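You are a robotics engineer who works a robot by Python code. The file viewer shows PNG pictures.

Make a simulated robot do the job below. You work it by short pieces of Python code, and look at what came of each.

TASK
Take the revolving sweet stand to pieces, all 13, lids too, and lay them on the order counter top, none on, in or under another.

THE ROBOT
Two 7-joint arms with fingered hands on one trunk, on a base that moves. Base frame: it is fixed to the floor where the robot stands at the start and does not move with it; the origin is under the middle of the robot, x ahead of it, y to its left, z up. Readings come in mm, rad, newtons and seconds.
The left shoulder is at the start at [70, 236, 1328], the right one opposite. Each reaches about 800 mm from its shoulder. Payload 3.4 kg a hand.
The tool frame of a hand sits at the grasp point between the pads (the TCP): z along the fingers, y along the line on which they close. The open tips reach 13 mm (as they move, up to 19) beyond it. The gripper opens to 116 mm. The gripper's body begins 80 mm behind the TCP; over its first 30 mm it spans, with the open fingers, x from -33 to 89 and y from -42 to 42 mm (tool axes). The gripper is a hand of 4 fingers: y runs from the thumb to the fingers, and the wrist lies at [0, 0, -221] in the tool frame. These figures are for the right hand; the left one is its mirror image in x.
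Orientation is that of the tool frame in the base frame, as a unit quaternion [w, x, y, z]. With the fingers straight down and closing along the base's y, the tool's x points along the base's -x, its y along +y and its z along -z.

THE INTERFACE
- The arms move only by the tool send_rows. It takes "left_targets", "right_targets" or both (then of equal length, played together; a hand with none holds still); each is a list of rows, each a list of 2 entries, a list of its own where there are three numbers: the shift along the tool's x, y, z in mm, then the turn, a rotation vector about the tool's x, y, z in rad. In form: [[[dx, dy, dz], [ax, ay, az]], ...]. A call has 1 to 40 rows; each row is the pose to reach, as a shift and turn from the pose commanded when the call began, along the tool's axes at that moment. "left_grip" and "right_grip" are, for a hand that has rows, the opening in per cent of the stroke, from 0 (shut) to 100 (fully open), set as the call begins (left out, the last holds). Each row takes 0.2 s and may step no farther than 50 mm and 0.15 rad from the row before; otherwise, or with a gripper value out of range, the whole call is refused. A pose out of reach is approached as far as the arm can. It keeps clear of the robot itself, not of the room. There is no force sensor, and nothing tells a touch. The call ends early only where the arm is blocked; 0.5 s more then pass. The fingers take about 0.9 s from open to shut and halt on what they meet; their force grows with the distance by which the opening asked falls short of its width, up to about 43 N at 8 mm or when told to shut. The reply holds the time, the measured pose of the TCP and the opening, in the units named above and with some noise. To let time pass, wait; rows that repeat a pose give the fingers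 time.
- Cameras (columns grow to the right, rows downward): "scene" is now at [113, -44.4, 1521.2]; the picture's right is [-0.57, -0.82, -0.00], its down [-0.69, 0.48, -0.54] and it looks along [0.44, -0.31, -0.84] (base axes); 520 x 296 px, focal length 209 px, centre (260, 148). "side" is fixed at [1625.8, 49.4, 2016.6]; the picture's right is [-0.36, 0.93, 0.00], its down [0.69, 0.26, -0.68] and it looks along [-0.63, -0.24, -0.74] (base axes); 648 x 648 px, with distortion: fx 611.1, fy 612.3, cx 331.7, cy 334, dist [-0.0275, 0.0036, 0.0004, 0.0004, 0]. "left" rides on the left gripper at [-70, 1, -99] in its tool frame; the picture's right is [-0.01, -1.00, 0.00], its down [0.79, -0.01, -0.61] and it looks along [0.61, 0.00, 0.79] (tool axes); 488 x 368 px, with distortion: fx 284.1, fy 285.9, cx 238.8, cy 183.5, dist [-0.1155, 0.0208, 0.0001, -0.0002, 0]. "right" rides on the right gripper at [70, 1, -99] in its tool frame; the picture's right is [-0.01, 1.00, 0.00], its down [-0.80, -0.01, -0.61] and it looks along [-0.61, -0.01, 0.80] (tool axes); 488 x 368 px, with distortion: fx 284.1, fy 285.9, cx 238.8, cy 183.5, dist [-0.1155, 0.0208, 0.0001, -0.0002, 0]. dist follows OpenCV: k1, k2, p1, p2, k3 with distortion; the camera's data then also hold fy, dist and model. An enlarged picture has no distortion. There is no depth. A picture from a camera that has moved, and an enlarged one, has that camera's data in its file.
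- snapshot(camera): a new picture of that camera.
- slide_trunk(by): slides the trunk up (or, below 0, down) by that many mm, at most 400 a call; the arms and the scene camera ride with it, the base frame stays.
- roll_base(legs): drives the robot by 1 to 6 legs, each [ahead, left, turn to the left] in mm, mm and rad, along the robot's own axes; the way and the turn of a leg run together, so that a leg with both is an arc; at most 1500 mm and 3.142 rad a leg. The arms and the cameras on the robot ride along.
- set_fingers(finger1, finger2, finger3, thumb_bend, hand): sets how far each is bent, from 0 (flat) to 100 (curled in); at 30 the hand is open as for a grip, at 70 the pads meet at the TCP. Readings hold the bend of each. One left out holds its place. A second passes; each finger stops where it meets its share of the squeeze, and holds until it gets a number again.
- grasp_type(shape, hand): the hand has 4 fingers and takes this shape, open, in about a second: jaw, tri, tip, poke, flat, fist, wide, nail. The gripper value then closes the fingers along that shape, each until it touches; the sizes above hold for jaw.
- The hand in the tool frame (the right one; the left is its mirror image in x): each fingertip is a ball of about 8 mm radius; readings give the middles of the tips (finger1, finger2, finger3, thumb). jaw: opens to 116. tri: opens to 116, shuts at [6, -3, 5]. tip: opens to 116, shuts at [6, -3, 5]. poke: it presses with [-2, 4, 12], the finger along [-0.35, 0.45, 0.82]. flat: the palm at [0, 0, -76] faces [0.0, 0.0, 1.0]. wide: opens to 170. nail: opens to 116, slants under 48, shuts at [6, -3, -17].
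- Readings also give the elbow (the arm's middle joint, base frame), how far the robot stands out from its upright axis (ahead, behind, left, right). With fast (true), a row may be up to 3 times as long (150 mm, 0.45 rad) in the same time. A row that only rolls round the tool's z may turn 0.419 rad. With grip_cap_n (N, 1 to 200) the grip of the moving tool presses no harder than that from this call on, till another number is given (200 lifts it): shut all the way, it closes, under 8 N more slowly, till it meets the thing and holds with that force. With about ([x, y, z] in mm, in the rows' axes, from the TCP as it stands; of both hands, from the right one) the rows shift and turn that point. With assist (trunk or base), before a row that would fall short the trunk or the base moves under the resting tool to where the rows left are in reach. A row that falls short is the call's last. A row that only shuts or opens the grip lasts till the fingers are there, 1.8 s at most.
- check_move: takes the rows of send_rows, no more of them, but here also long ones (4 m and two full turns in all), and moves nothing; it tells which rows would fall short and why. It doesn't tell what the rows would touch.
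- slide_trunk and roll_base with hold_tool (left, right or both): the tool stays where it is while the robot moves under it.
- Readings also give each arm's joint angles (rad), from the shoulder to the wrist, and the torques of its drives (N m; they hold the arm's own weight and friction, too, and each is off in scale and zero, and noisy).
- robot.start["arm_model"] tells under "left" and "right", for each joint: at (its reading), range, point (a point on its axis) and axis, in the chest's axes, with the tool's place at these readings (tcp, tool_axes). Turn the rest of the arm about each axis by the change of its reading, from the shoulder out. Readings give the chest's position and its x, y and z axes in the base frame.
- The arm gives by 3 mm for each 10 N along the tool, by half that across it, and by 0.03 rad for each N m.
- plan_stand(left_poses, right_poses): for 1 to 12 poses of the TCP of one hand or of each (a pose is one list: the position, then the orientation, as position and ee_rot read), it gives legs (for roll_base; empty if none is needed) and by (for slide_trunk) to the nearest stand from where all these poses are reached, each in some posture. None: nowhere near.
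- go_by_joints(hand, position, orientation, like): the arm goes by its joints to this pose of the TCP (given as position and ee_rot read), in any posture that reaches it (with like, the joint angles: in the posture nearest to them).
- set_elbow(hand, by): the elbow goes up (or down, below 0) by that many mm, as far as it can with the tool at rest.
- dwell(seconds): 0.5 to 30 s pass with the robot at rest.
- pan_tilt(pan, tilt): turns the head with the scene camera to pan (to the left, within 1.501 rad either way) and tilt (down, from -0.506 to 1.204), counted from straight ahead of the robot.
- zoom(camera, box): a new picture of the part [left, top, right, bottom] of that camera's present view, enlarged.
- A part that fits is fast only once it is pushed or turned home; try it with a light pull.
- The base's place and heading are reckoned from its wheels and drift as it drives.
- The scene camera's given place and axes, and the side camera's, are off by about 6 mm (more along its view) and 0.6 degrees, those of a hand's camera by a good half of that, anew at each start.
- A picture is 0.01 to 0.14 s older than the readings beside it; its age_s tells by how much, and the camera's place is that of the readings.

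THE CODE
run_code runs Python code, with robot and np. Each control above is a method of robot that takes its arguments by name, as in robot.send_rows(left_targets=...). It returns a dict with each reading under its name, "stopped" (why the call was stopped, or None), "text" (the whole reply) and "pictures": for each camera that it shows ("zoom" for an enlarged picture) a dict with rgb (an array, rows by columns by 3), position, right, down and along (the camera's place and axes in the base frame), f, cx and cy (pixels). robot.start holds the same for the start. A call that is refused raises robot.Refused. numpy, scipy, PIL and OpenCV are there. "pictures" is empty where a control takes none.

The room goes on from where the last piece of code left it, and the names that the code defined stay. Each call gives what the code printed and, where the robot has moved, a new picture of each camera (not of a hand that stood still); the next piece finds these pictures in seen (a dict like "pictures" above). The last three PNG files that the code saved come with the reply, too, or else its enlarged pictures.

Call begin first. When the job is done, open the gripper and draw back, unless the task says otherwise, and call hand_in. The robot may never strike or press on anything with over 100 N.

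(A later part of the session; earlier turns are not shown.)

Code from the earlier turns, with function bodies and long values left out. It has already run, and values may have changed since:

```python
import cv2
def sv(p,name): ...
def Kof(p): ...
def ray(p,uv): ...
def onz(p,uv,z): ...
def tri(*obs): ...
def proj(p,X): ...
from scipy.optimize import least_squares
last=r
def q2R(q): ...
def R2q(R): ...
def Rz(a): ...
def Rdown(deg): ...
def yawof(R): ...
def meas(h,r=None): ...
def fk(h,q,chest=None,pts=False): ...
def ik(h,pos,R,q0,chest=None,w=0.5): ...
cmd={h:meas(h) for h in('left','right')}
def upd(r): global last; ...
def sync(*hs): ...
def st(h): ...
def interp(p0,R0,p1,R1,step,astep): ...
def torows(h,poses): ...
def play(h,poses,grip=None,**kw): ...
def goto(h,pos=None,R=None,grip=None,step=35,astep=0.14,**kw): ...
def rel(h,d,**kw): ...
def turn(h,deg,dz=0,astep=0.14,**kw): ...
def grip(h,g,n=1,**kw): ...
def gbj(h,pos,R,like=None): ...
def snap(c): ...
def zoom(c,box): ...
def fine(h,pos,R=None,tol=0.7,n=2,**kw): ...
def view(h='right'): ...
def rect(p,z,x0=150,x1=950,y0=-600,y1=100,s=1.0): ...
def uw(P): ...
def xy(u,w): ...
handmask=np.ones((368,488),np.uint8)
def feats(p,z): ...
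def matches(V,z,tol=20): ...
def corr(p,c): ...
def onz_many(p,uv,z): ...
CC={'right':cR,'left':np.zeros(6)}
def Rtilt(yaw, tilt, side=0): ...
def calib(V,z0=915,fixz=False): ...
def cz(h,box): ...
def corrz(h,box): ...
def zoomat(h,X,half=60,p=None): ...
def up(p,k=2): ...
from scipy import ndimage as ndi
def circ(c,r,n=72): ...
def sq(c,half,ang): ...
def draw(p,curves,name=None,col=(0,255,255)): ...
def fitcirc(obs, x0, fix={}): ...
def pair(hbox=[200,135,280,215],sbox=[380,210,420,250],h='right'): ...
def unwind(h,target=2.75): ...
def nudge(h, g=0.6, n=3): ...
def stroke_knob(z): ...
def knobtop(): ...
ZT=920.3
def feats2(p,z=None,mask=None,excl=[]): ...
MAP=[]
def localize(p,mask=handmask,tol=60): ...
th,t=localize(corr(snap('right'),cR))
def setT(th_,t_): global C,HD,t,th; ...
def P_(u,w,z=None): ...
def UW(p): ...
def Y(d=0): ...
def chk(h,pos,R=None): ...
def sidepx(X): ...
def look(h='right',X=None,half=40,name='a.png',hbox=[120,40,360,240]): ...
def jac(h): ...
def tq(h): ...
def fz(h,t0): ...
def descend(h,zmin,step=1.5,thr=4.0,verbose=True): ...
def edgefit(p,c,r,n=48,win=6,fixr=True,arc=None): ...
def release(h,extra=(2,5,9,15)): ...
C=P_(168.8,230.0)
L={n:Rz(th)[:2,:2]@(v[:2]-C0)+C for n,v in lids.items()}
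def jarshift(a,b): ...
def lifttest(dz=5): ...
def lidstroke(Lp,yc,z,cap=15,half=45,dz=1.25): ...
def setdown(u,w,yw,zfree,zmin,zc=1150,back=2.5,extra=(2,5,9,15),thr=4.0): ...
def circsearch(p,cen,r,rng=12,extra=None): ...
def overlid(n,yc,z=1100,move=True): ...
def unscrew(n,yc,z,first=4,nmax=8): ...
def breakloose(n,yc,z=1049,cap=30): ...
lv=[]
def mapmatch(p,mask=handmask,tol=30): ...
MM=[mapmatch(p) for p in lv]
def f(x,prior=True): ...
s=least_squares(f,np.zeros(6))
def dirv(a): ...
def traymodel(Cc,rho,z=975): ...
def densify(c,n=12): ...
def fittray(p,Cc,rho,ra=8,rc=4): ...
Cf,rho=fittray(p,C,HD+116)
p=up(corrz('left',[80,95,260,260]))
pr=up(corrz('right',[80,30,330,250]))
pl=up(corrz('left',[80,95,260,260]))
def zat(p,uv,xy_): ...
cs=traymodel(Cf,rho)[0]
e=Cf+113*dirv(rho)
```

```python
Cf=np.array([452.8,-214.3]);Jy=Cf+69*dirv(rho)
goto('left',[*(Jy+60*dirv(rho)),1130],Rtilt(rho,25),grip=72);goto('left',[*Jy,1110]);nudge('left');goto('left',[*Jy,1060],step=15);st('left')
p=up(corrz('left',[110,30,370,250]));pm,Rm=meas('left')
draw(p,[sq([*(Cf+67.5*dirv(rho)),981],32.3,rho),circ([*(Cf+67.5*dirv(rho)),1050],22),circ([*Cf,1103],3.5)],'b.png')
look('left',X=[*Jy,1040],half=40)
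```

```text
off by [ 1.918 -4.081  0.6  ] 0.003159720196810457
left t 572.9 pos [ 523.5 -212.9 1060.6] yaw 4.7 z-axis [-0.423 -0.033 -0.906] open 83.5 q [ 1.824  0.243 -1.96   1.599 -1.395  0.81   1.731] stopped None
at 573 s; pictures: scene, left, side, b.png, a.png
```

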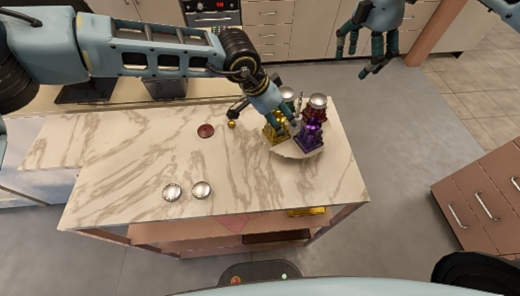

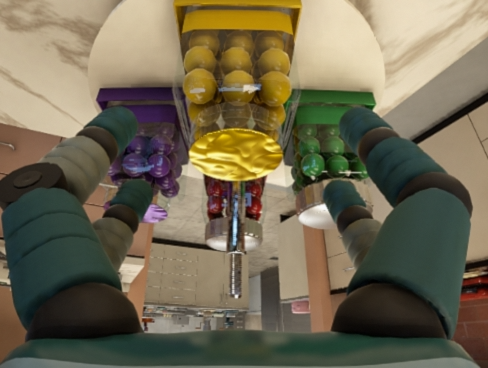

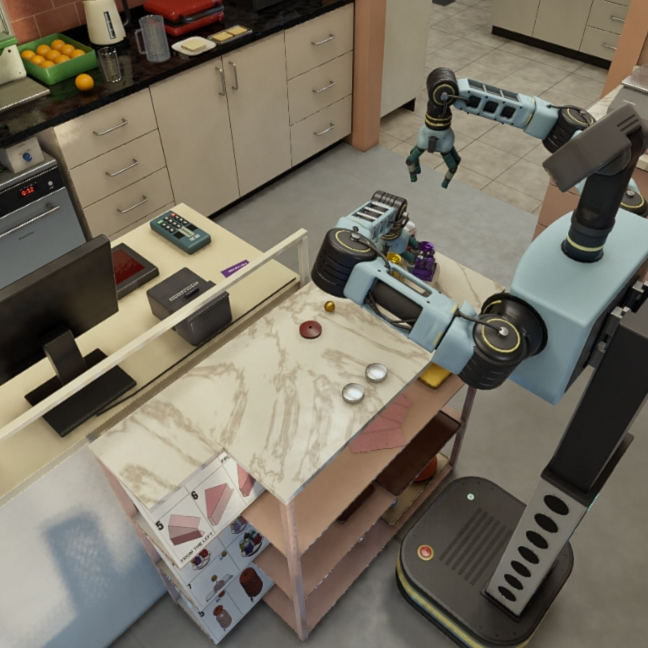

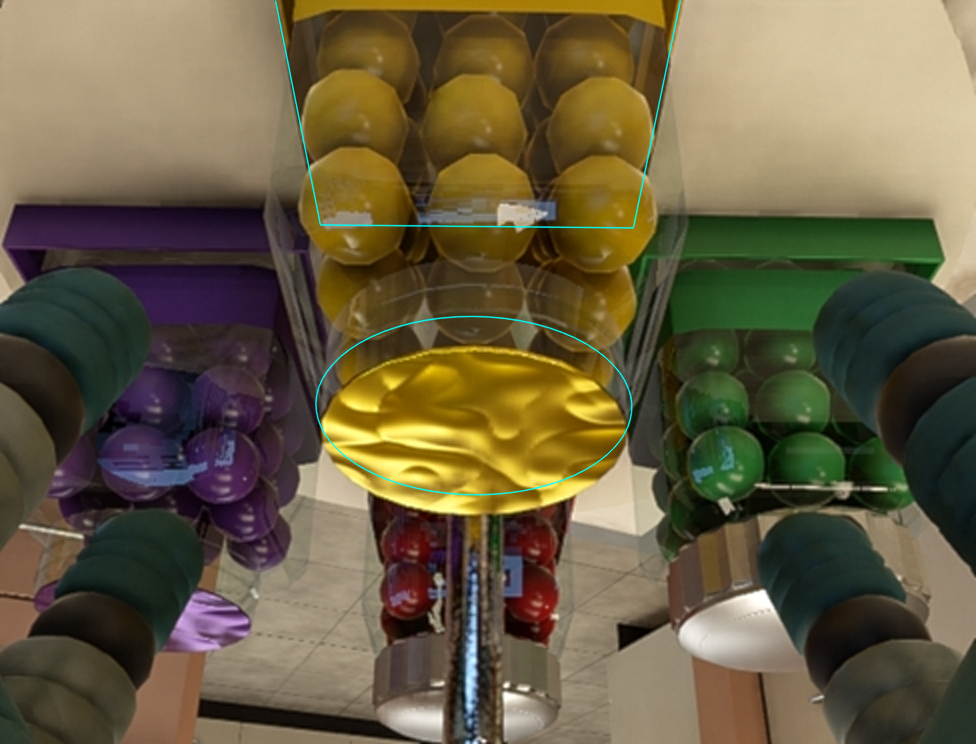

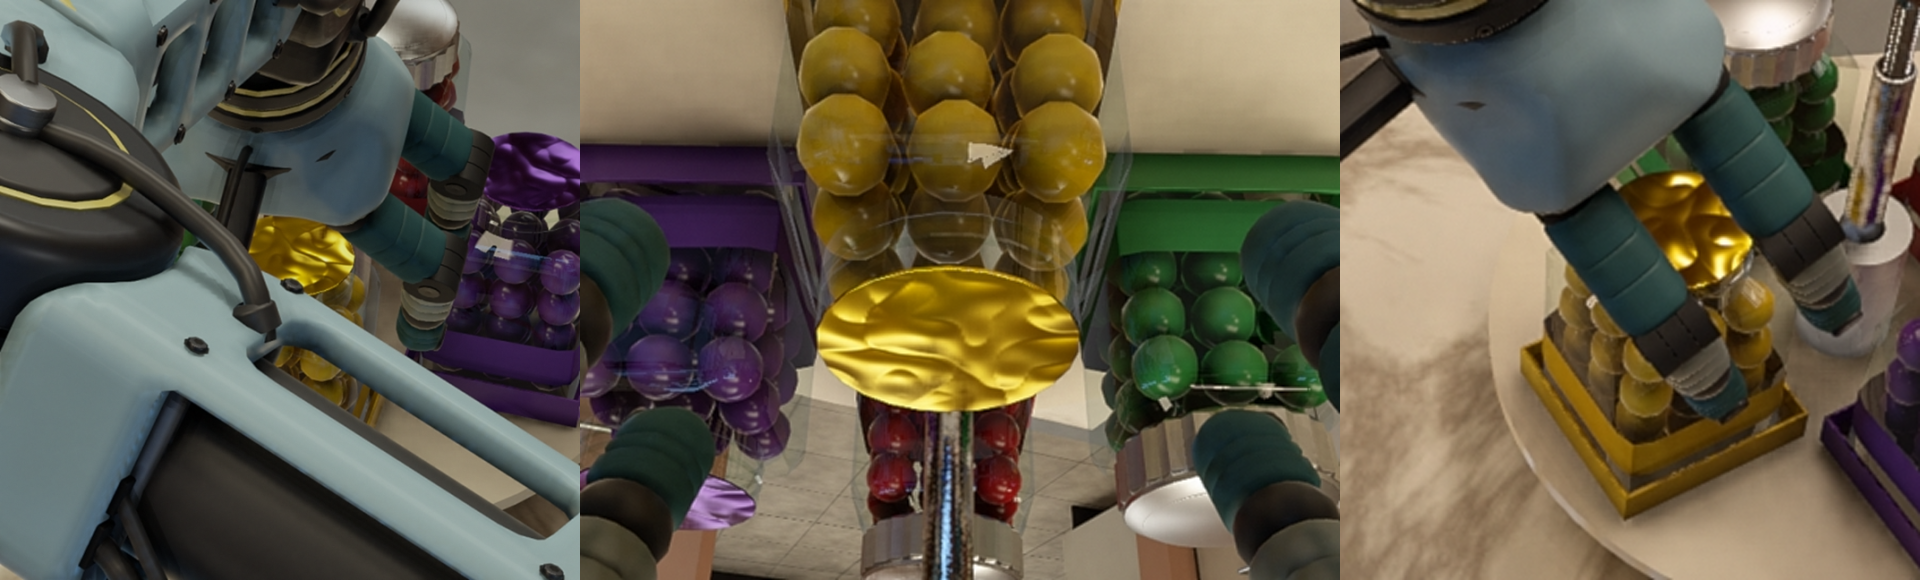

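```python
Jy=Cf+67*dirv(rho)
t0=tq('left');goto('left',[*Jy,1020],step=10);t0=tq('left');goto('left',[*Jy,1008],step=4);print(fz('left',t0));st('left')
grip('left',0,grip_cap_n=30);upd(robot.dwell(seconds=0.5));st('left');print(last['left_fingertips'])
look('left',X=[*Jy,1020],half=40)
C=Cf.copy();L['red']=C-67.5*dirv(rho)
d=overlid('red',rho)
```

```text
off by [ 3.112 -2.523  0.1  ] 0.003159720196810457
-0.20656280339515584
left t 575.4 pos [ 522.7 -211.5 1008.1] yaw 4.7 z-axis [-0.423 -0.033 -0.906] open 83.5 q [ 1.735  0.204 -2.025  1.557 -1.477  0.724  1.756] stopped None
left t 578.0 pos [ 522.4 -211.4 1007.7] yaw 4.7 z-axis [-0.425 -0.033 -0.905] open 49.2 q [ 1.733  0.206 -2.023  1.557 -1.477  0.723  1.756] stopped None
[[-18.9, 33.7, 3.3], [19.0, 33.9, 5.0], [18.5, -31.7, 5.0], [-18.8, -32.2, 4.5]]
right t 583.9 pos [ 386.1 -219.9 1099.5] yaw 4.8 z-axis [-0.     0.002 -1.   ] open 59.7 q [ 1.548  0.689 -1.45   1.44  -1.606  1.672  0.319] stopped None
lid off axis [3.  2.5]
at 584 s; pictures: scene, right, left, side, a.png, b.png
```

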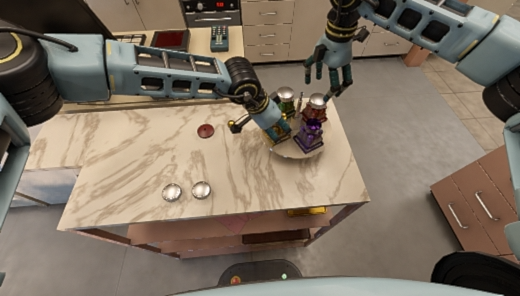

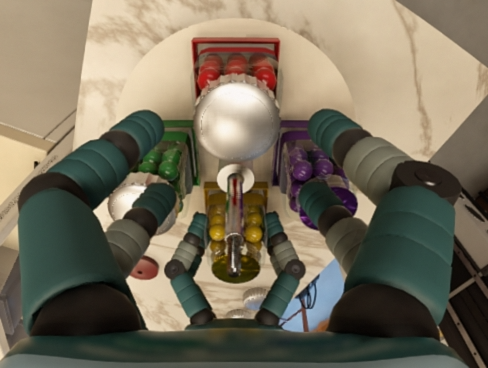

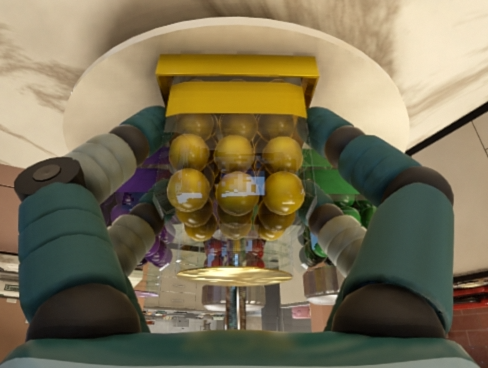

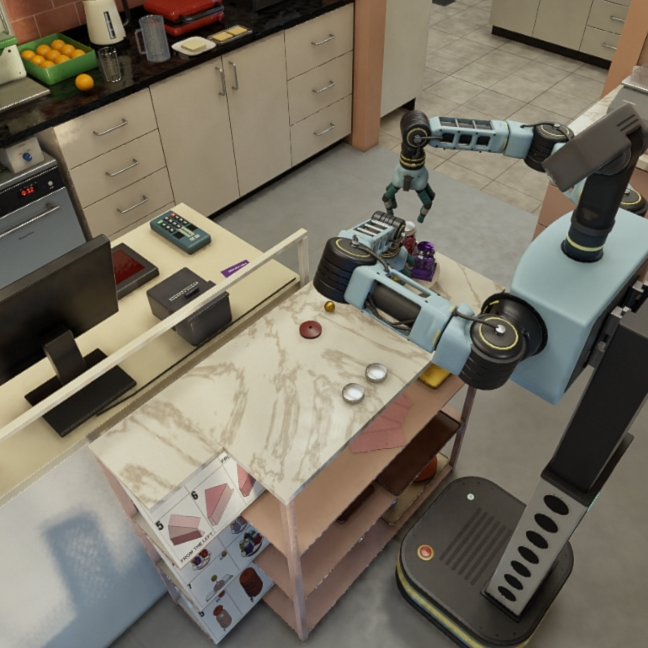

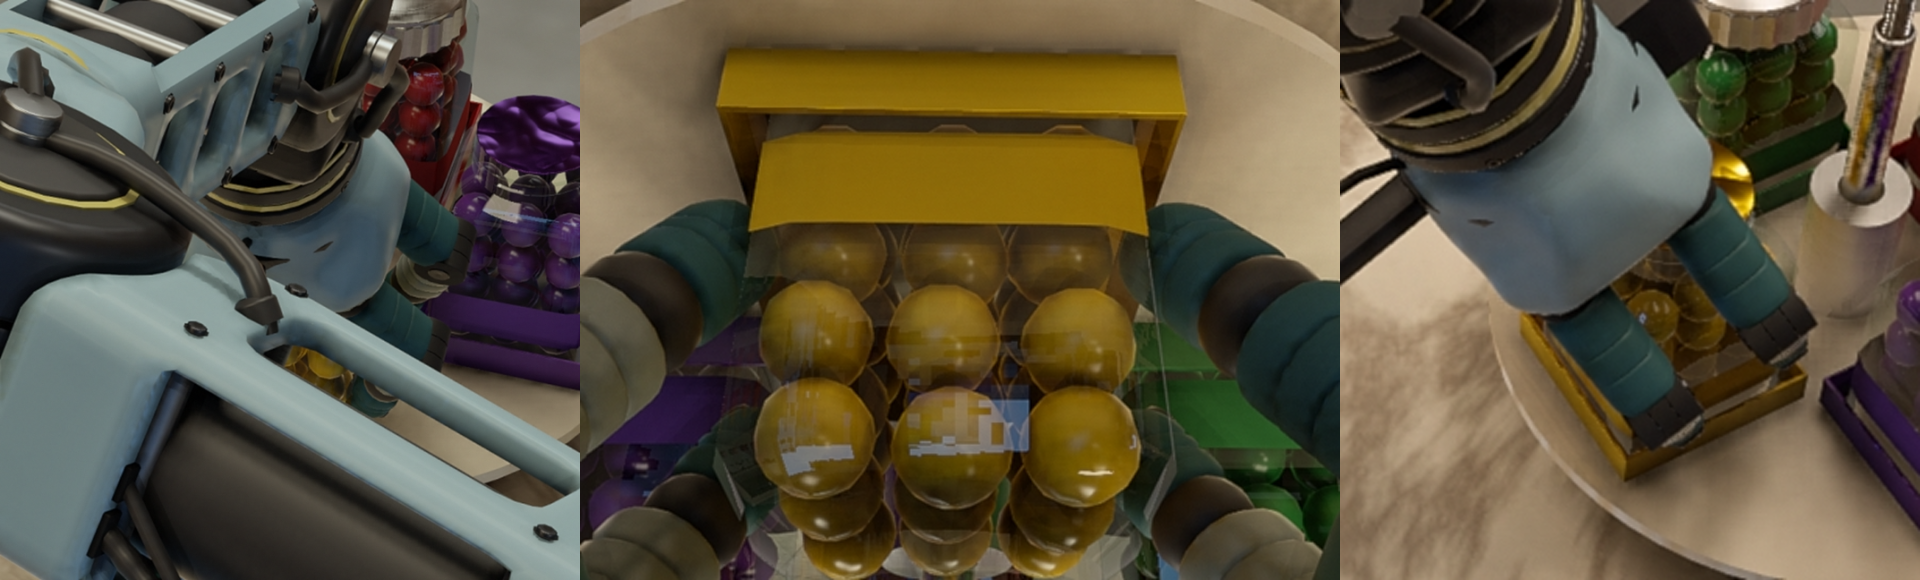

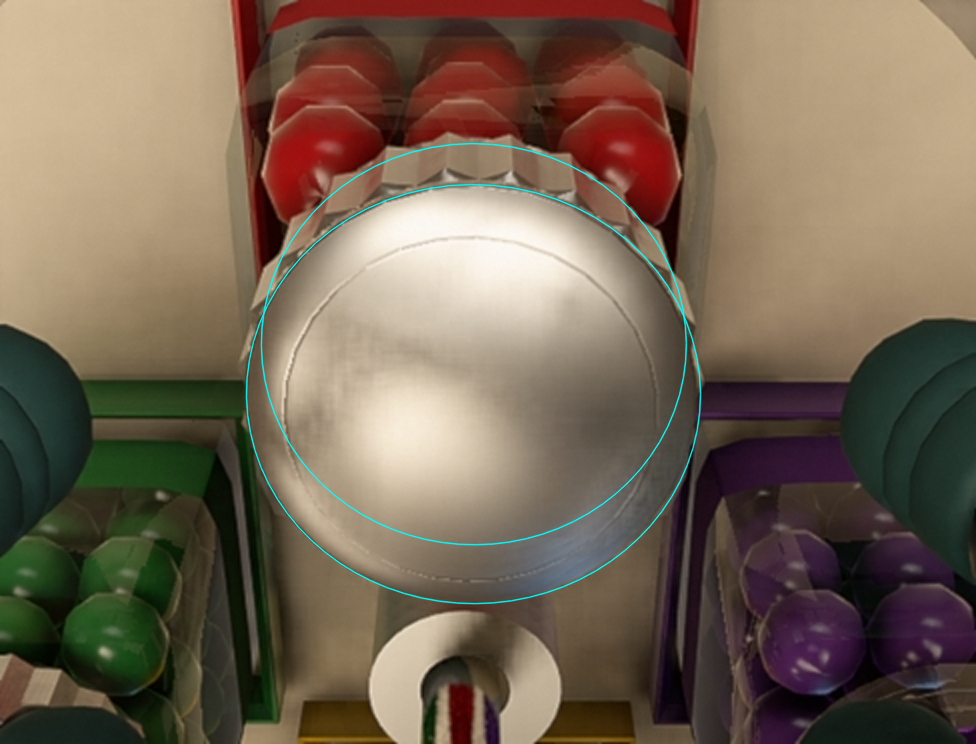

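```python
L['red']=L['red']+0.6*d
def breakloose(n,yc,z=1049,cap=35,lim=1.8):
    goto('right',[*L[n],1075],Rdown(yc-42));goto('right',[*L[n],z],step=12)
    grip('right',0,grip_cap_n=cap);print(last['right_opening'],last['right_fingertips'])
    rel('right',[0,0,-1.0]);pk=0;l0=meas('left')[0]
    for k in range(13):
        turn('right',6,astep=0.055,dz=0.04);T7=-tq('right')[6];pk=max(pk,T7)
        print('%.1f %.1f'%(yawof(cmd['right'][1]),yawof(meas('right')[1])),meas('right')[0]-cmd['right'][0],T7,last['right_opening'],'left',meas('left')[0]-l0)
        if T7>lim: return False
        if pk>0.35 and T7<0.22: rel('right',[0,0,1.0]);return True
    return False
print(breakloose('red',rho))
look(half=34,name='a.png',X=[*L['red'],1020])
```

```text
31.2 [[19.0, 21.8, 3.9], [-19.3, 18.7, 4.2], [-19.0, -21.5, 4.8], [20.2, -23.3, 3.2]]
-31.4 -31.6 [ 0.687  0.362 -0.34 ] 0.1 31.2 left [0.  0.1 0. ]
-25.4 -26.0 [ 0.687  0.062 -0.08 ] 0.35 31.1 left [0.  0.1 0. ]
-19.4 -20.5 [ 1.787 -1.738  0.08 ] 0.75 31.1 left [-1.4  0.2  0.8]
-13.4 -15.2 [ 2.087 -1.938  0.44 ] 1.11 31.1 left [-0.7  2.3  1.1]
off by [ 1.387 -2.338  1.8  ] 0.046678177641783065
-7.4 -10.1 [ 1.387 -2.338  1.8  ] 1.59 30.8 left [-3.   2.7  1.6]
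-1.4 -3.1 [-0.713 -1.138  2.56 ] 1.1 30.5 left [-2.   3.8  1.4]
4.6 3.2 [-0.713 -1.338  2.82 ] 0.51 30.4 left [-1.3  1.5  0.3]
off by [-0.413 -2.838  3.28 ] 0.028794451067486446
10.6 9.1 [-0.413 -2.838  3.28 ] 0.99 30.4 left [-1.2  2.   0.7]
off by [-0.713 -3.338  3.64 ] 0.04534264131120872
16.6 14.0 [-0.713 -3.338  3.64 ] 1.4 30.9 left [-1.9  2.7  1.9]
off by [ 0.087 -1.638  4.3  ] 0.011037171142800612
22.6 22.0 [ 0.087 -1.638  4.3  ] 0.31 30.9 left [-1.7  1.1  0.2]
off by [-0.413 -1.338  4.16 ] 0.010517378561997005
28.6 28.2 [-0.413 -1.338  4.16 ] 0.29 30.9 left [-1.6  0.8  0.3]
34.6 34.4 [-0.713 -1.238  3.22 ] 0.22 30.7 left [-1.1  0.8  0.9]
40.6 40.6 [-0.913 -0.838  3.28 ] 0.09 30.7 left [-0.7  0.9  0.9]
True
at 603 s; pictures: scene, right, side, a.png
```

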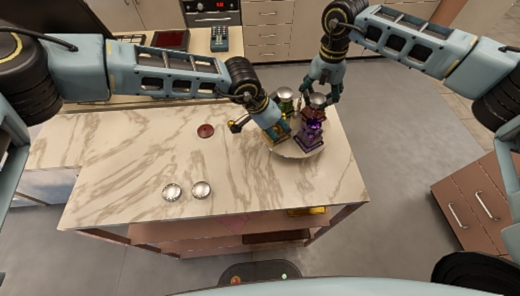

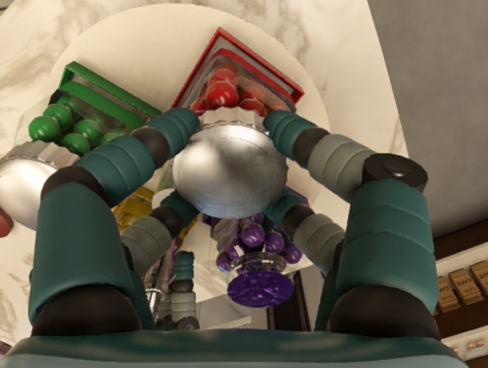

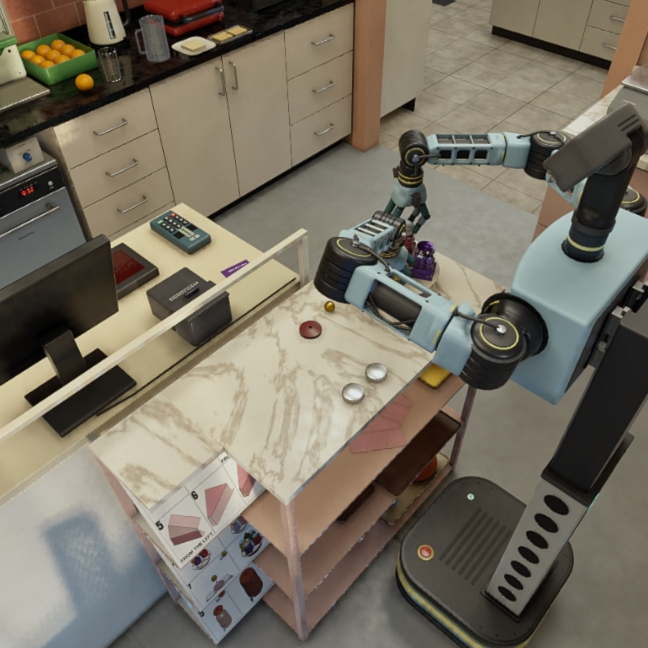

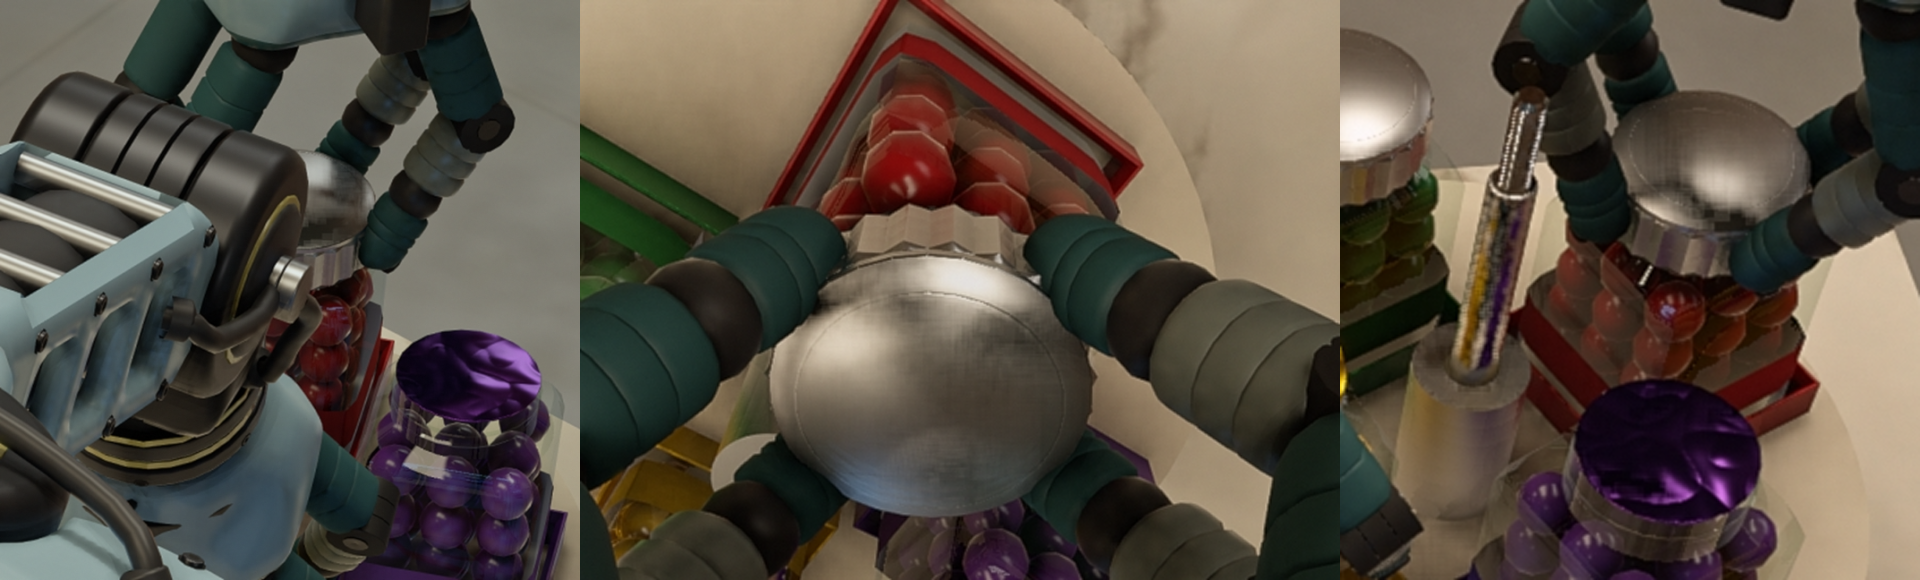

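```python
rel('right',[0,0,1.5])
print(unscrew('red',rho,1050.8))
look(half=34,name='a.png',X=[*L['red'],1025])
```

```text
stroke [ 1.287 -1.638 -0.2  ] 37.6 -> [-1.013 -1.738  0.65 ] -0.09 33.8
stroke [ 1.287  0.162 -0.45 ] 37.3 -> [-0.413 -0.338  1.6  ] -0.09 34.0
stroke [ 0.287 -1.338 -0.2  ] 36.6 -> [-0.413 -0.538  1.25 ] -0.06 33.0
stroke [ 1.187 -1.338  0.55 ] 37.6 -> [ 0.587 -1.138  0.3  ] -0.07 33.1
stroke [ 2.987 -1.338 -0.6  ] 36.5 -> [ 2.487 -0.238 -0.15 ] -0.05 33.8
  lift: jar shift px -3.0 (0.95) f -2.1 [ 387.3 -218.4 1063.4]
free?
True
at 648 s; pictures: scene, right, side, a.png
```

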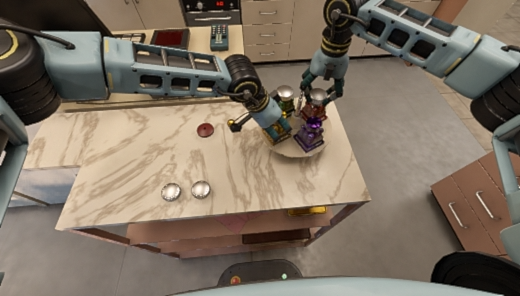

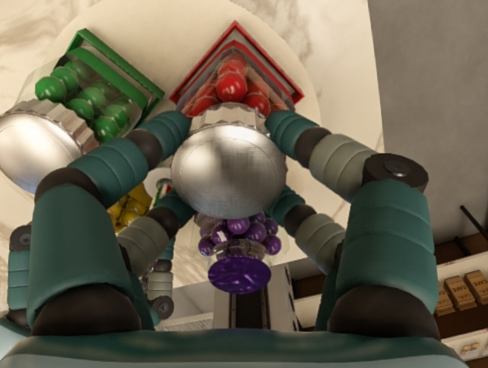

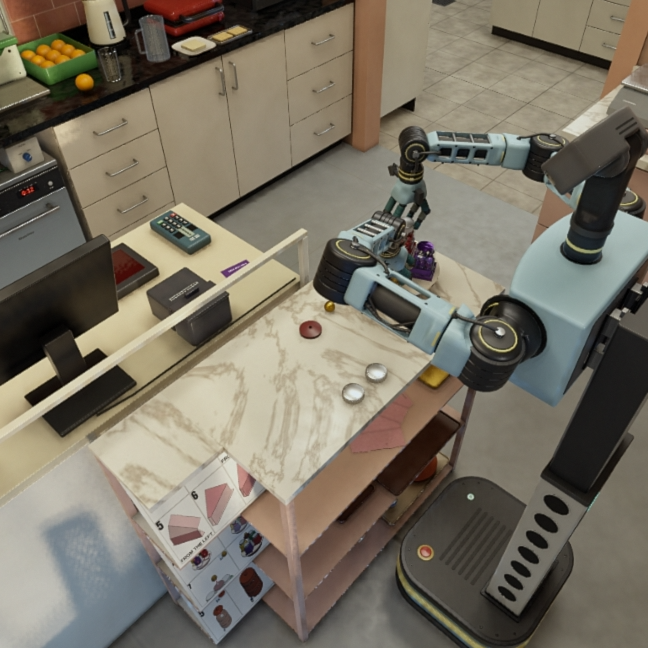

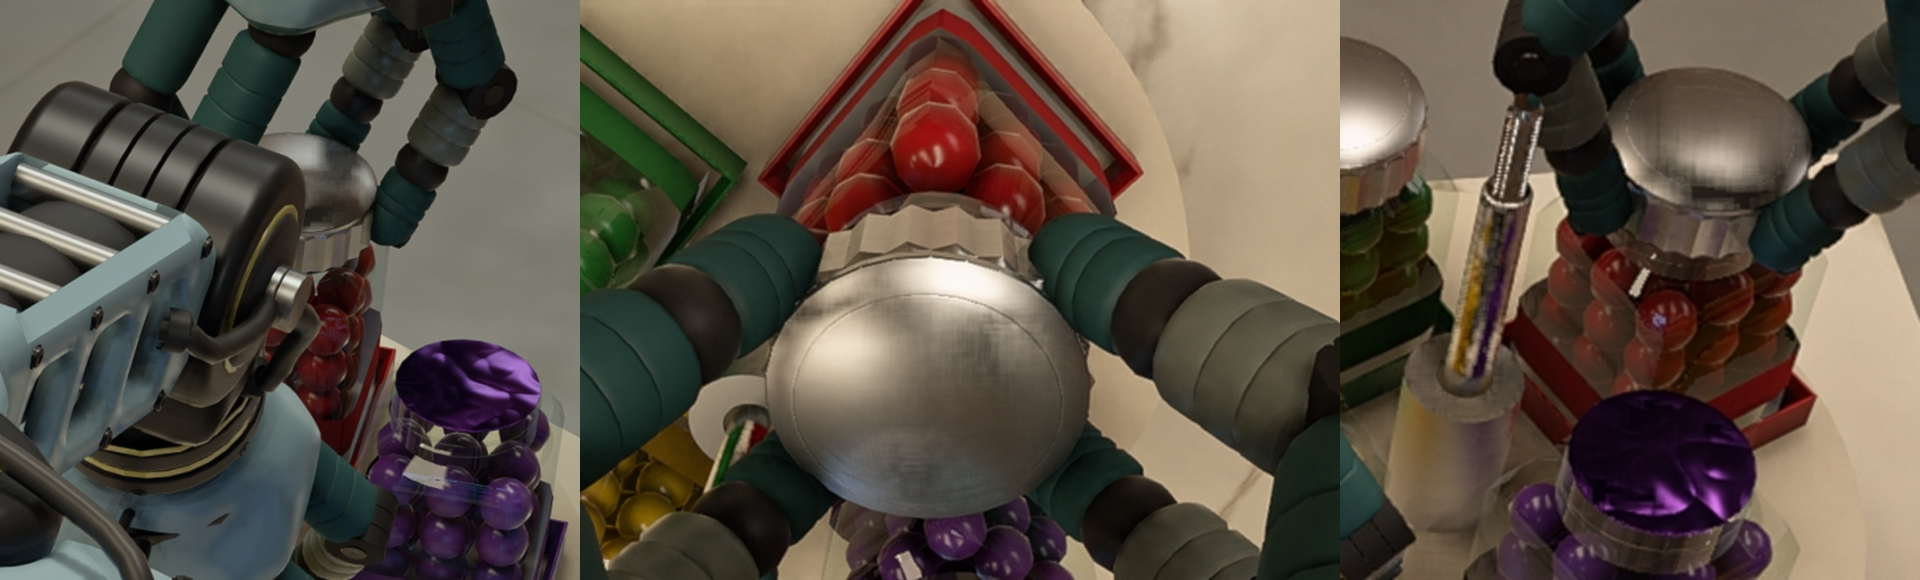

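```python
rel('right',[0,0,16],step=3);p=up(corrz('right',[120,20,360,240]));sv(p,'b.png')
goto('right',[*L['red'],1150],step=20)
def leftaway():
    release('left',(3,8,16,26));p=cmd['left'][0];goto('left',[p[0],p[1],1110],step=15);goto('left',P_(400,190,1150));goto('left',P_(720,150,1170),Y(90));st('left')
leftaway()
setdown(370,62,70,940,927)
```

```text
off by [ 2.612 -3.823  0.1  ] 0.0030287833775967526
off by [ 2.712 -3.723  0.1  ] 0.0030287833775967526
off by [ 2.612 -3.723  0.1  ] 0.0030287833775967526
off by [ 2.612 -3.723  0.2  ] 0.0030287833775967526
off by [ 1.168 -3.597 -1.9  ] 0.004486145171002324
left t 662.8 pos [ 998.9 -332.3 1168.1] yaw -19.9 z-axis [-0.004 -0.001 -1.   ] open 77.9 q [ 2.143  1.326 -1.923  1.719 -1.407  1.749  0.38 ] stopped None
contact True 931.0 934.1
right t 683.8 pos [ 699.9 -123.8 1149.9] yaw -39.8 z-axis [ 0.  0. -1.] open 51.5 q [ 1.707  0.145 -1.436  1.772 -1.408  1.691  1.997] stopped None
at 684 s; pictures: scene, right, left, side, b.png
```

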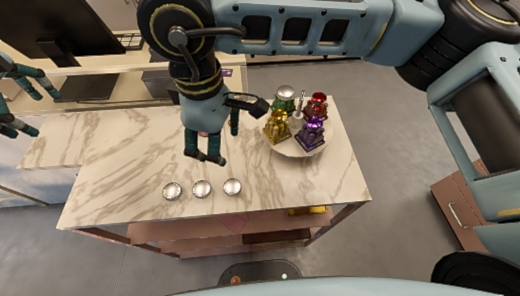

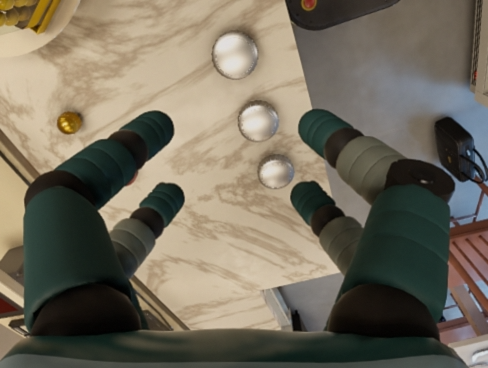

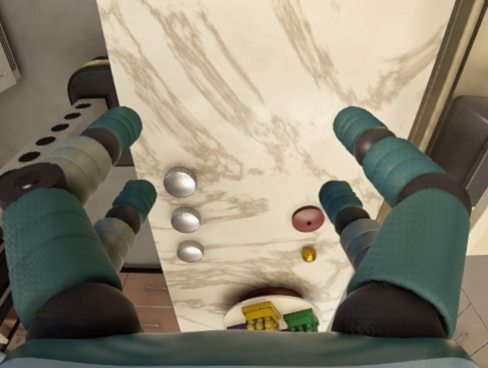

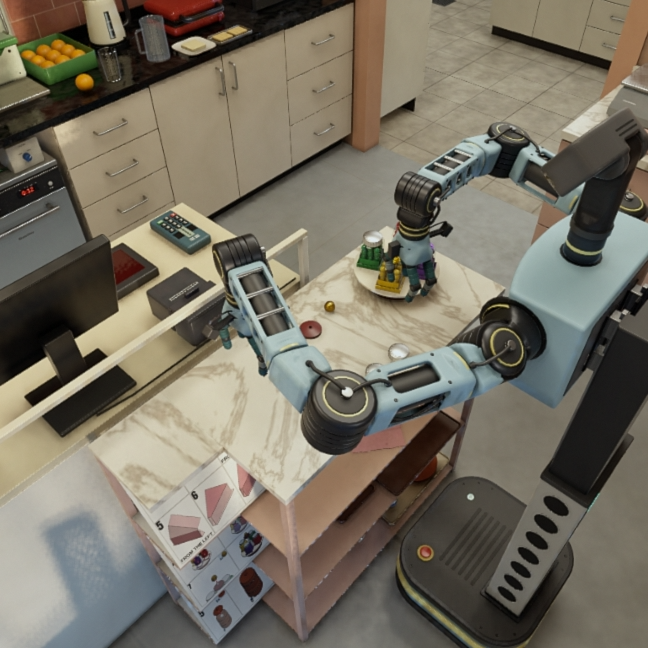

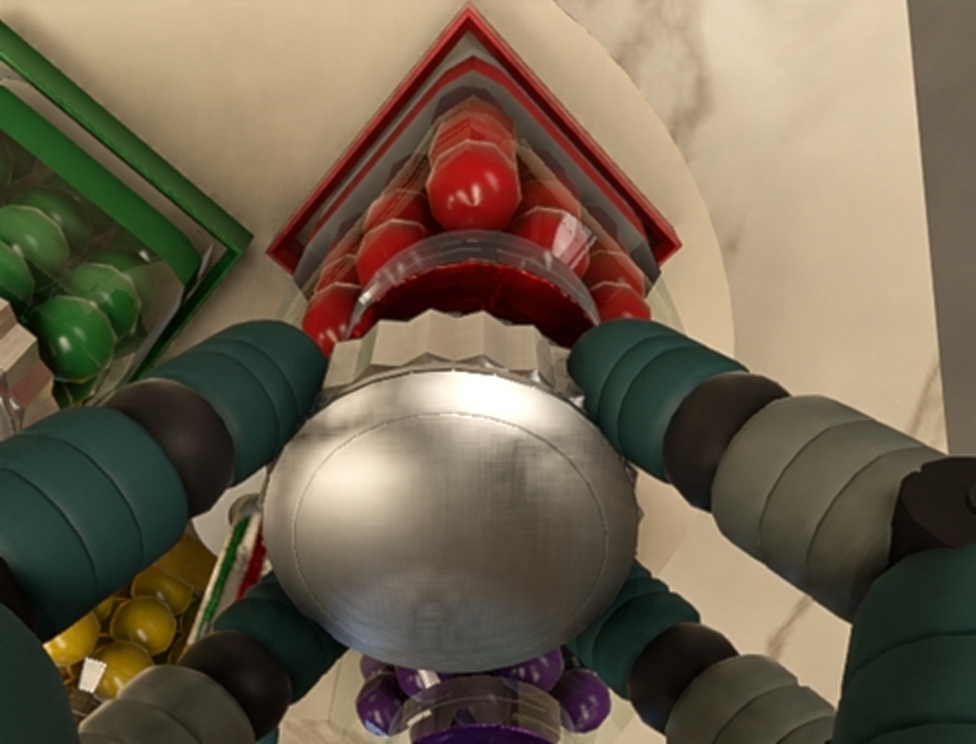

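```python
goto('right',P_(200,150,1160),Y(130))
L['green']=C+67.5*dirv(rho-90)
d=overlid('green',rho+90)
```

```text
right t 692.9 pos [ 458.3 -282.4 1100.4] yaw 94.8 z-axis [-0.002  0.004 -1.   ] open 60.2 q [ 1.564  0.351 -1.443  1.108 -1.632  1.681 -1.244] stopped None
lid off axis [1.  2.5]
at 693 s; pictures: scene, right, side, b.png
```

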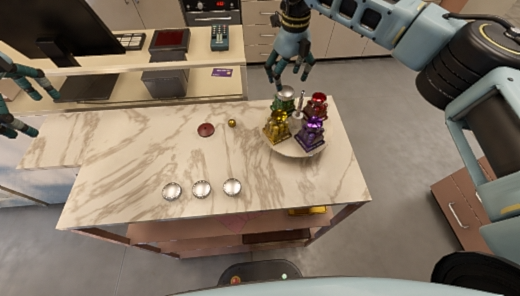

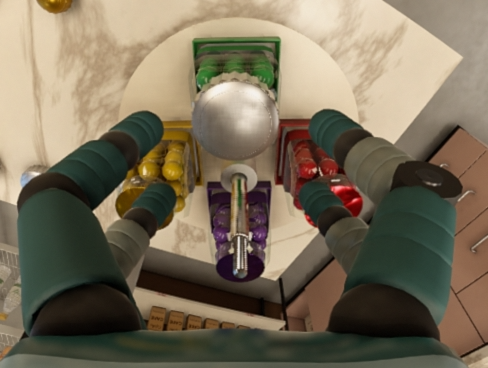

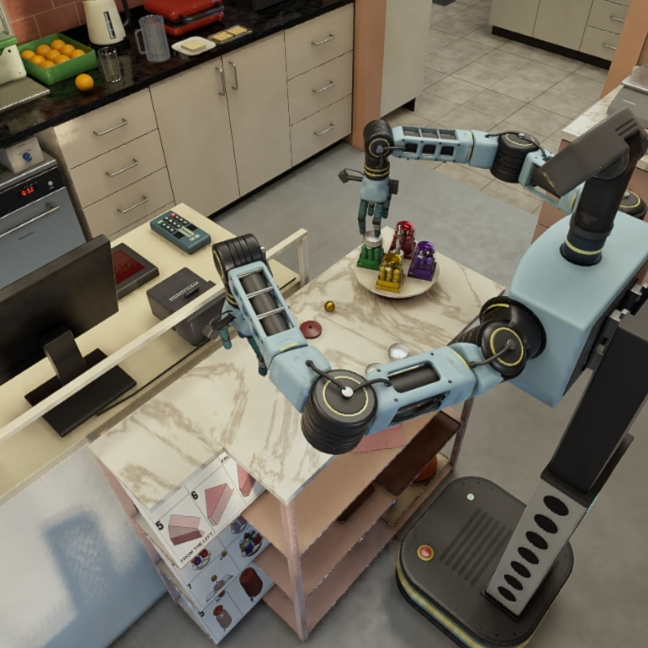

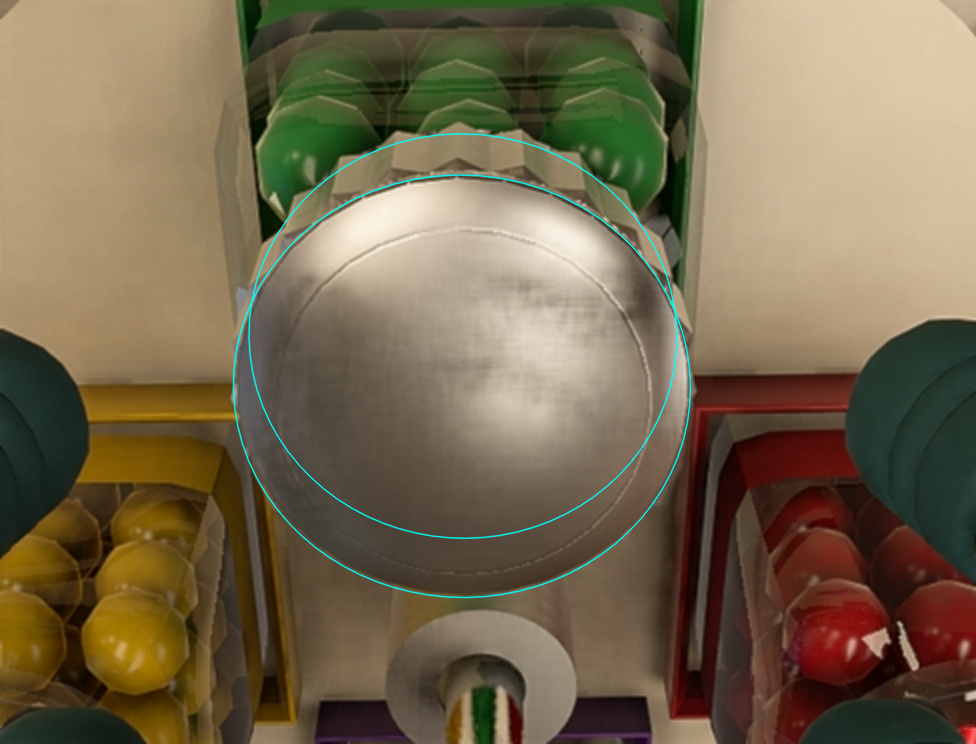

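```python
L['green']=L['green']+0.4*d
goto('right',[*L['green'],1050],step=12);grip('right',0,grip_cap_n=15);print(last['right_opening'],last['right_fingertips'])
p0,R0=cmd['right'];Cc=np.r_[C,0]
for seg in range(3):
    play('right',[(Cc+Rz(np.radians(-a))@(p0-Cc),Rz(np.radians(-a))@R0) for a in np.arange(seg*30+2.5,seg*30+30.1,2.5)]);print(meas('right')[0]-cmd['right'][0],tq('right')[6])
L['green']=cmd['right'][0][:2].copy()
release('right',(3,8,15,22));goto('right',[*L['green'],1090],step=10);goto('right',[*L['green'],1170]);goto('right',P_(70,240,1190))
p=up(corrz('right',[80,30,360,250]));Cf,rho=fittray(p,C,HD+114.5);print(Cf,C,rho-HD)
draw(p,traymodel(Cf,rho)+[circ([*Cf,965],113),circ([*Cf,1101],3.5)],'a.png')
```

```text
32.0 [[18.7, 24.9, 4.6], [-19.5, 23.8, 5.3], [-19.6, -22.8, 3.6], [19.3, -23.2, 3.9]]
[-0.547 -0.813  1.1  ] 0.05
[-0.575 -1.266 -0.4  ] 0.01
[0.287 0.562 0.5  ] 0.04
[ 451.8 -215.3] [ 452.8 -214.3] 115.5
at 713 s; pictures: scene, right, side, a.png
```

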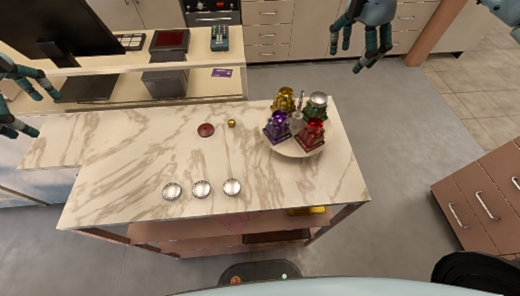

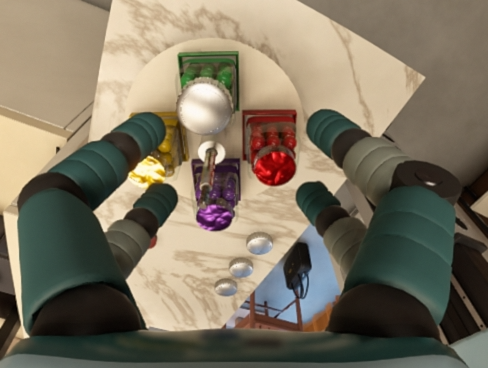

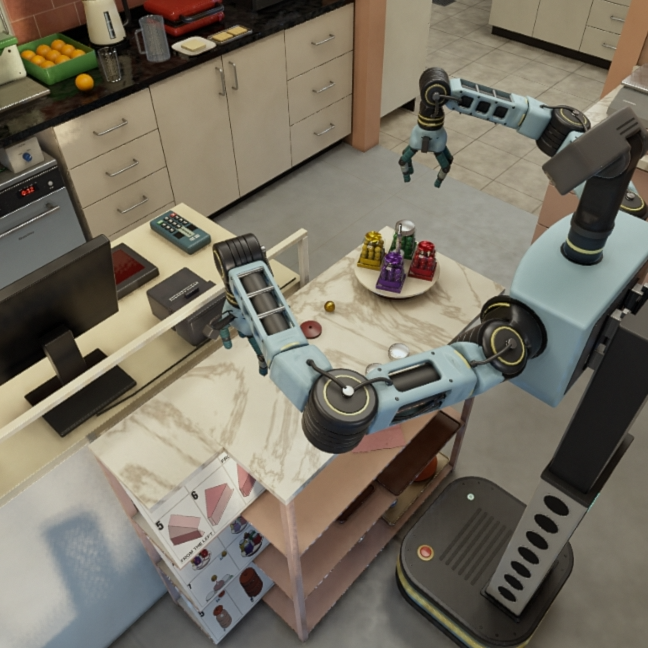

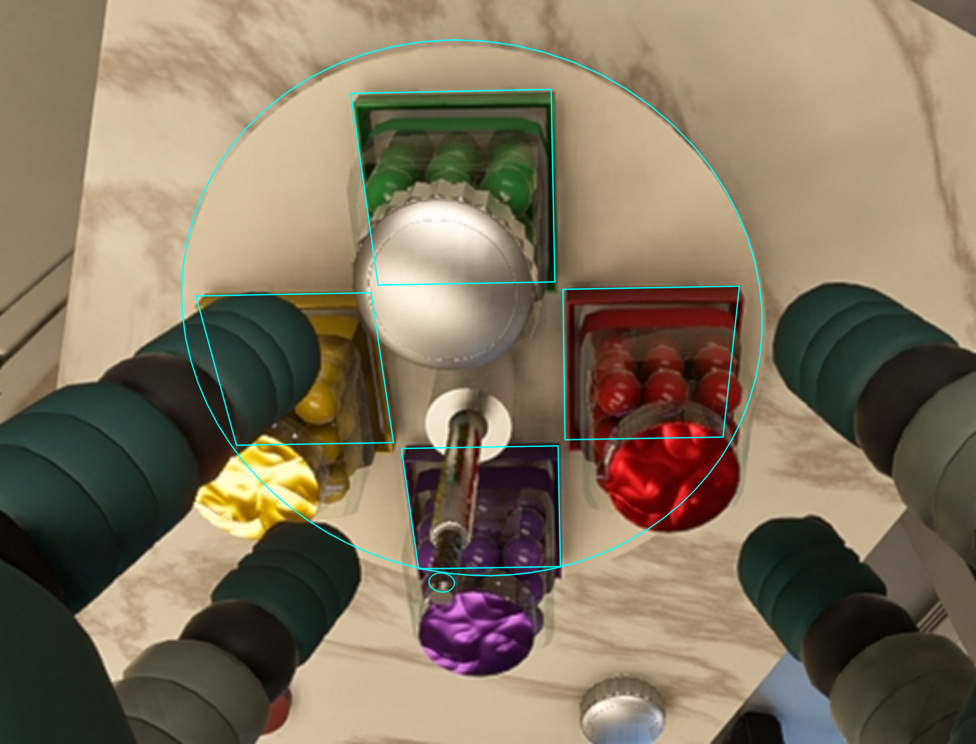

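```python
Jy=C+67*dirv(rho)
goto('left',[*(Jy+160*dirv(rho)),1150],Rtilt(rho,25),grip=72);goto('left',[*(Jy+50*dirv(rho)),1125]);goto('left',[*Jy,1110]);goto('left',[*Jy,1060],step=15);st('left')
p=up(corrz('left',[110,30,370,250]))
draw(p,[sq([*(C+67.5*dirv(rho)),981],32.3,rho),circ([*(C+67.5*dirv(rho)),1053],22),circ([*C,1103],3.5)],'b.png')
```

```text
off by [-0.533 -4.879 -0.2  ] 0.0072715353352024135
left t 720.2 pos [ 518.7 -210.7 1059.3] yaw 5.7 z-axis [-0.42  -0.041 -0.906] open 82.6 q [ 1.813  0.234 -1.936  1.592 -1.415  0.836  1.765] stopped None
at 720 s; pictures: scene, left, side, b.png
```

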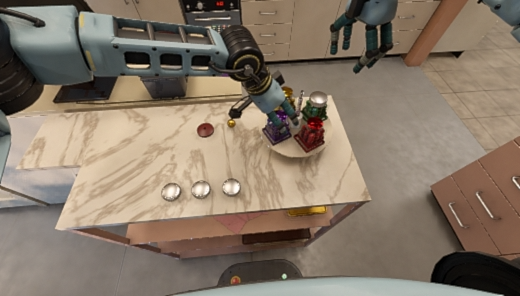

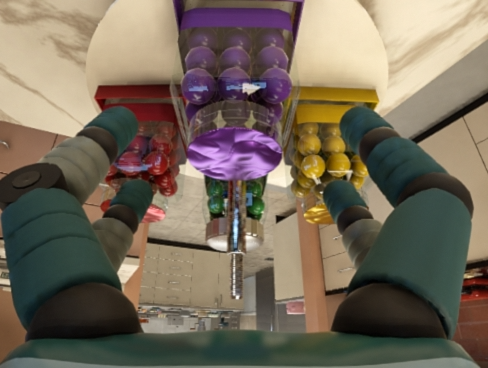

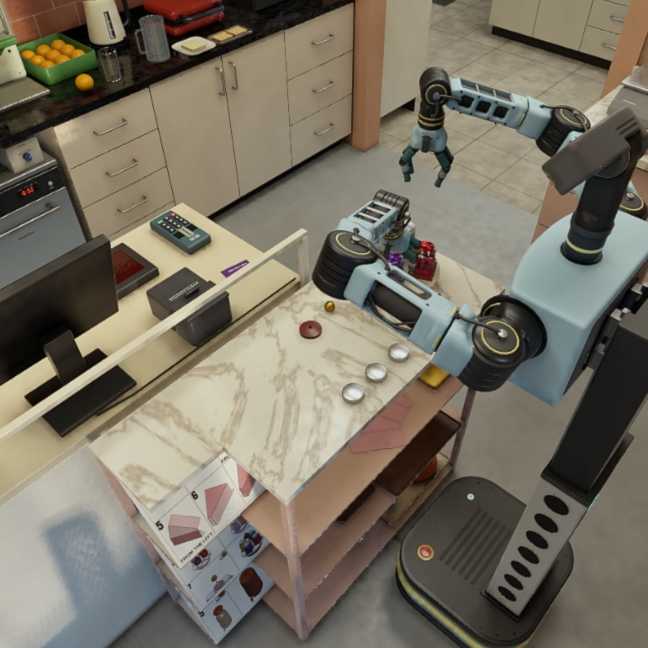

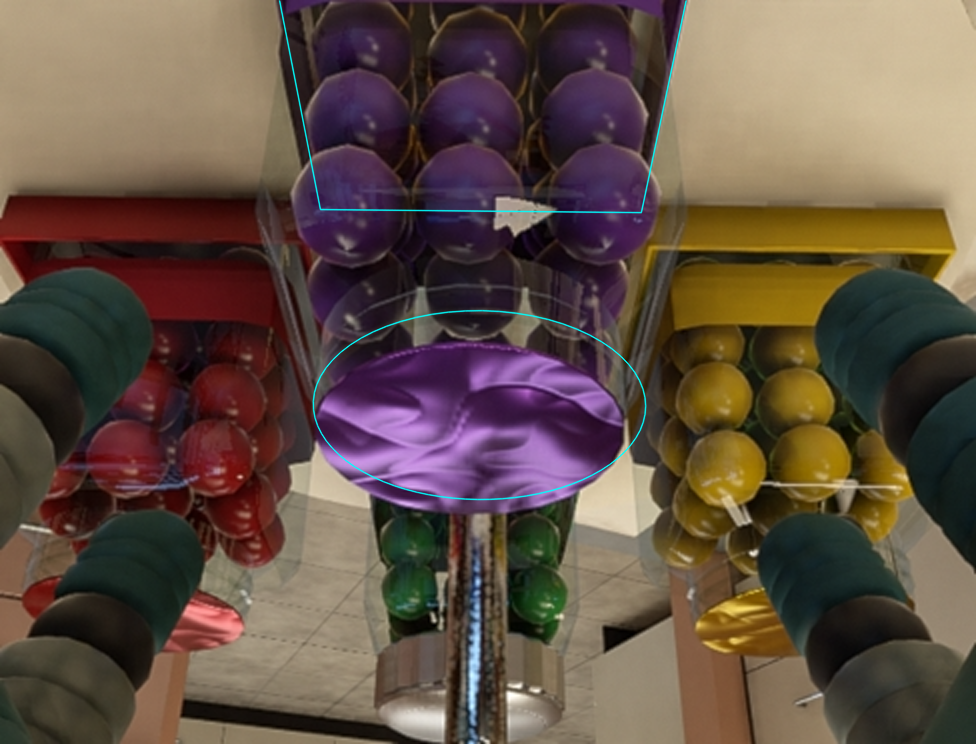

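```python
goto('left',[*Jy,1020],step=10);t0=tq('left');goto('left',[*Jy,1008],step=4);print(fz('left',t0))
grip('left',0,grip_cap_n=30);upd(robot.dwell(seconds=0.5));st('left');print(last['left_fingertips'])
d=overlid('green',rho);L['green']=L['green']+0.6*d
if np.linalg.norm(d)<6:
    print(breakloose('green',rho))
look(half=34,name='a.png',X=[*L['green'],1020])
```

```text
-0.2530826551915528
left t 725.2 pos [ 520.3 -210.3 1008.1] yaw 5.7 z-axis [-0.422 -0.039 -0.906] open 49.1 q [ 1.73   0.208 -1.998  1.564 -1.499  0.75   1.789] stopped None
[[-19.1, 32.4, 5.4], [19.2, 33.6, 4.9], [18.9, -31.2, 5.0], [-19.3, -31.5, 4.2]]
off by [ 0.687 -3.638  2.1  ] 0.0022162542725486702
right t 731.2 pos [ 386.  -221.6 1099.6] yaw 5.6 z-axis [ 0.    -0.002 -1.   ] open 59.5 q [ 1.571  0.689 -1.47   1.435 -1.59   1.669  0.304] stopped None
lid off axis [1. 3.]
32.9 [[19.1, 22.1, 4.5], [-19.7, 21.1, 4.2], [-18.6, -26.0, 3.4], [18.0, -23.8, 4.1]]
-30.4 -30.9 [-0.013 -1.238  0.26 ] 0.32 32.9 left [-0.1 -0.1  0. ]
-24.4 -25.2 [ 1.487 -1.238  0.32 ] 0.49 32.8 left [0.1 0.5 0.1]
-18.4 -19.9 [ 1.487 -1.438 -0.42 ] 1.02 32.4 left [-0.7  2.6  0.9]
off by [ 0.087 -2.238  0.34 ] 0.047394057998402433
-12.4 -15.1 [ 0.087 -2.238  0.34 ] 1.38 32.4 left [ 0.   3.6 -0.1]
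off by [ 0.787 -3.238  1.3  ] 0.058496583029543206
-6.4 -9.8 [ 0.787 -3.238  1.3  ] 1.77 31.9 left [-0.3  4.   0.1]
off by [-0.413 -1.738  1.56 ] 0.04180755602227768
-0.4 -2.7 [-0.413 -1.738  1.56 ] 1.17 32.4 left [-0.3  2.5  0.7]
off by [-1.513 -2.238  2.62 ] 0.046945504566383446
5.6 3.1 [-1.513 -2.238  2.62 ] 1.43 31.5 left [0.7 3.9 0.7]
off by [-3.613 -2.738  1.68 ] 0.050933983619984
11.6 9.0 [-3.613 -2.738  1.68 ] 1.48 30.7 left [0.7 4.1 0.7]
off by [-2.913 -1.638  3.94 ] 0.024936938390271716
17.6 16.3 [-2.913 -1.638  3.94 ] 0.52 31.3 left [-0.6  0.9  0.4]
off by [-2.013 -2.138  3.   ] 0.012339540243747373
23.6 23.1 [-2.013 -2.138  3.   ] 0.24 31.6 left [-0.7  0.6  0.6]
off by [-1.213 -3.038  3.16 ] 0.008898360220488765
29.6 29.1 [-1.213 -3.038  3.16 ] 0.17 31.6 left [-0.7  0.4  0.6]
True
at 749 s; pictures: scene, right, left, side, b.png, a.png
```

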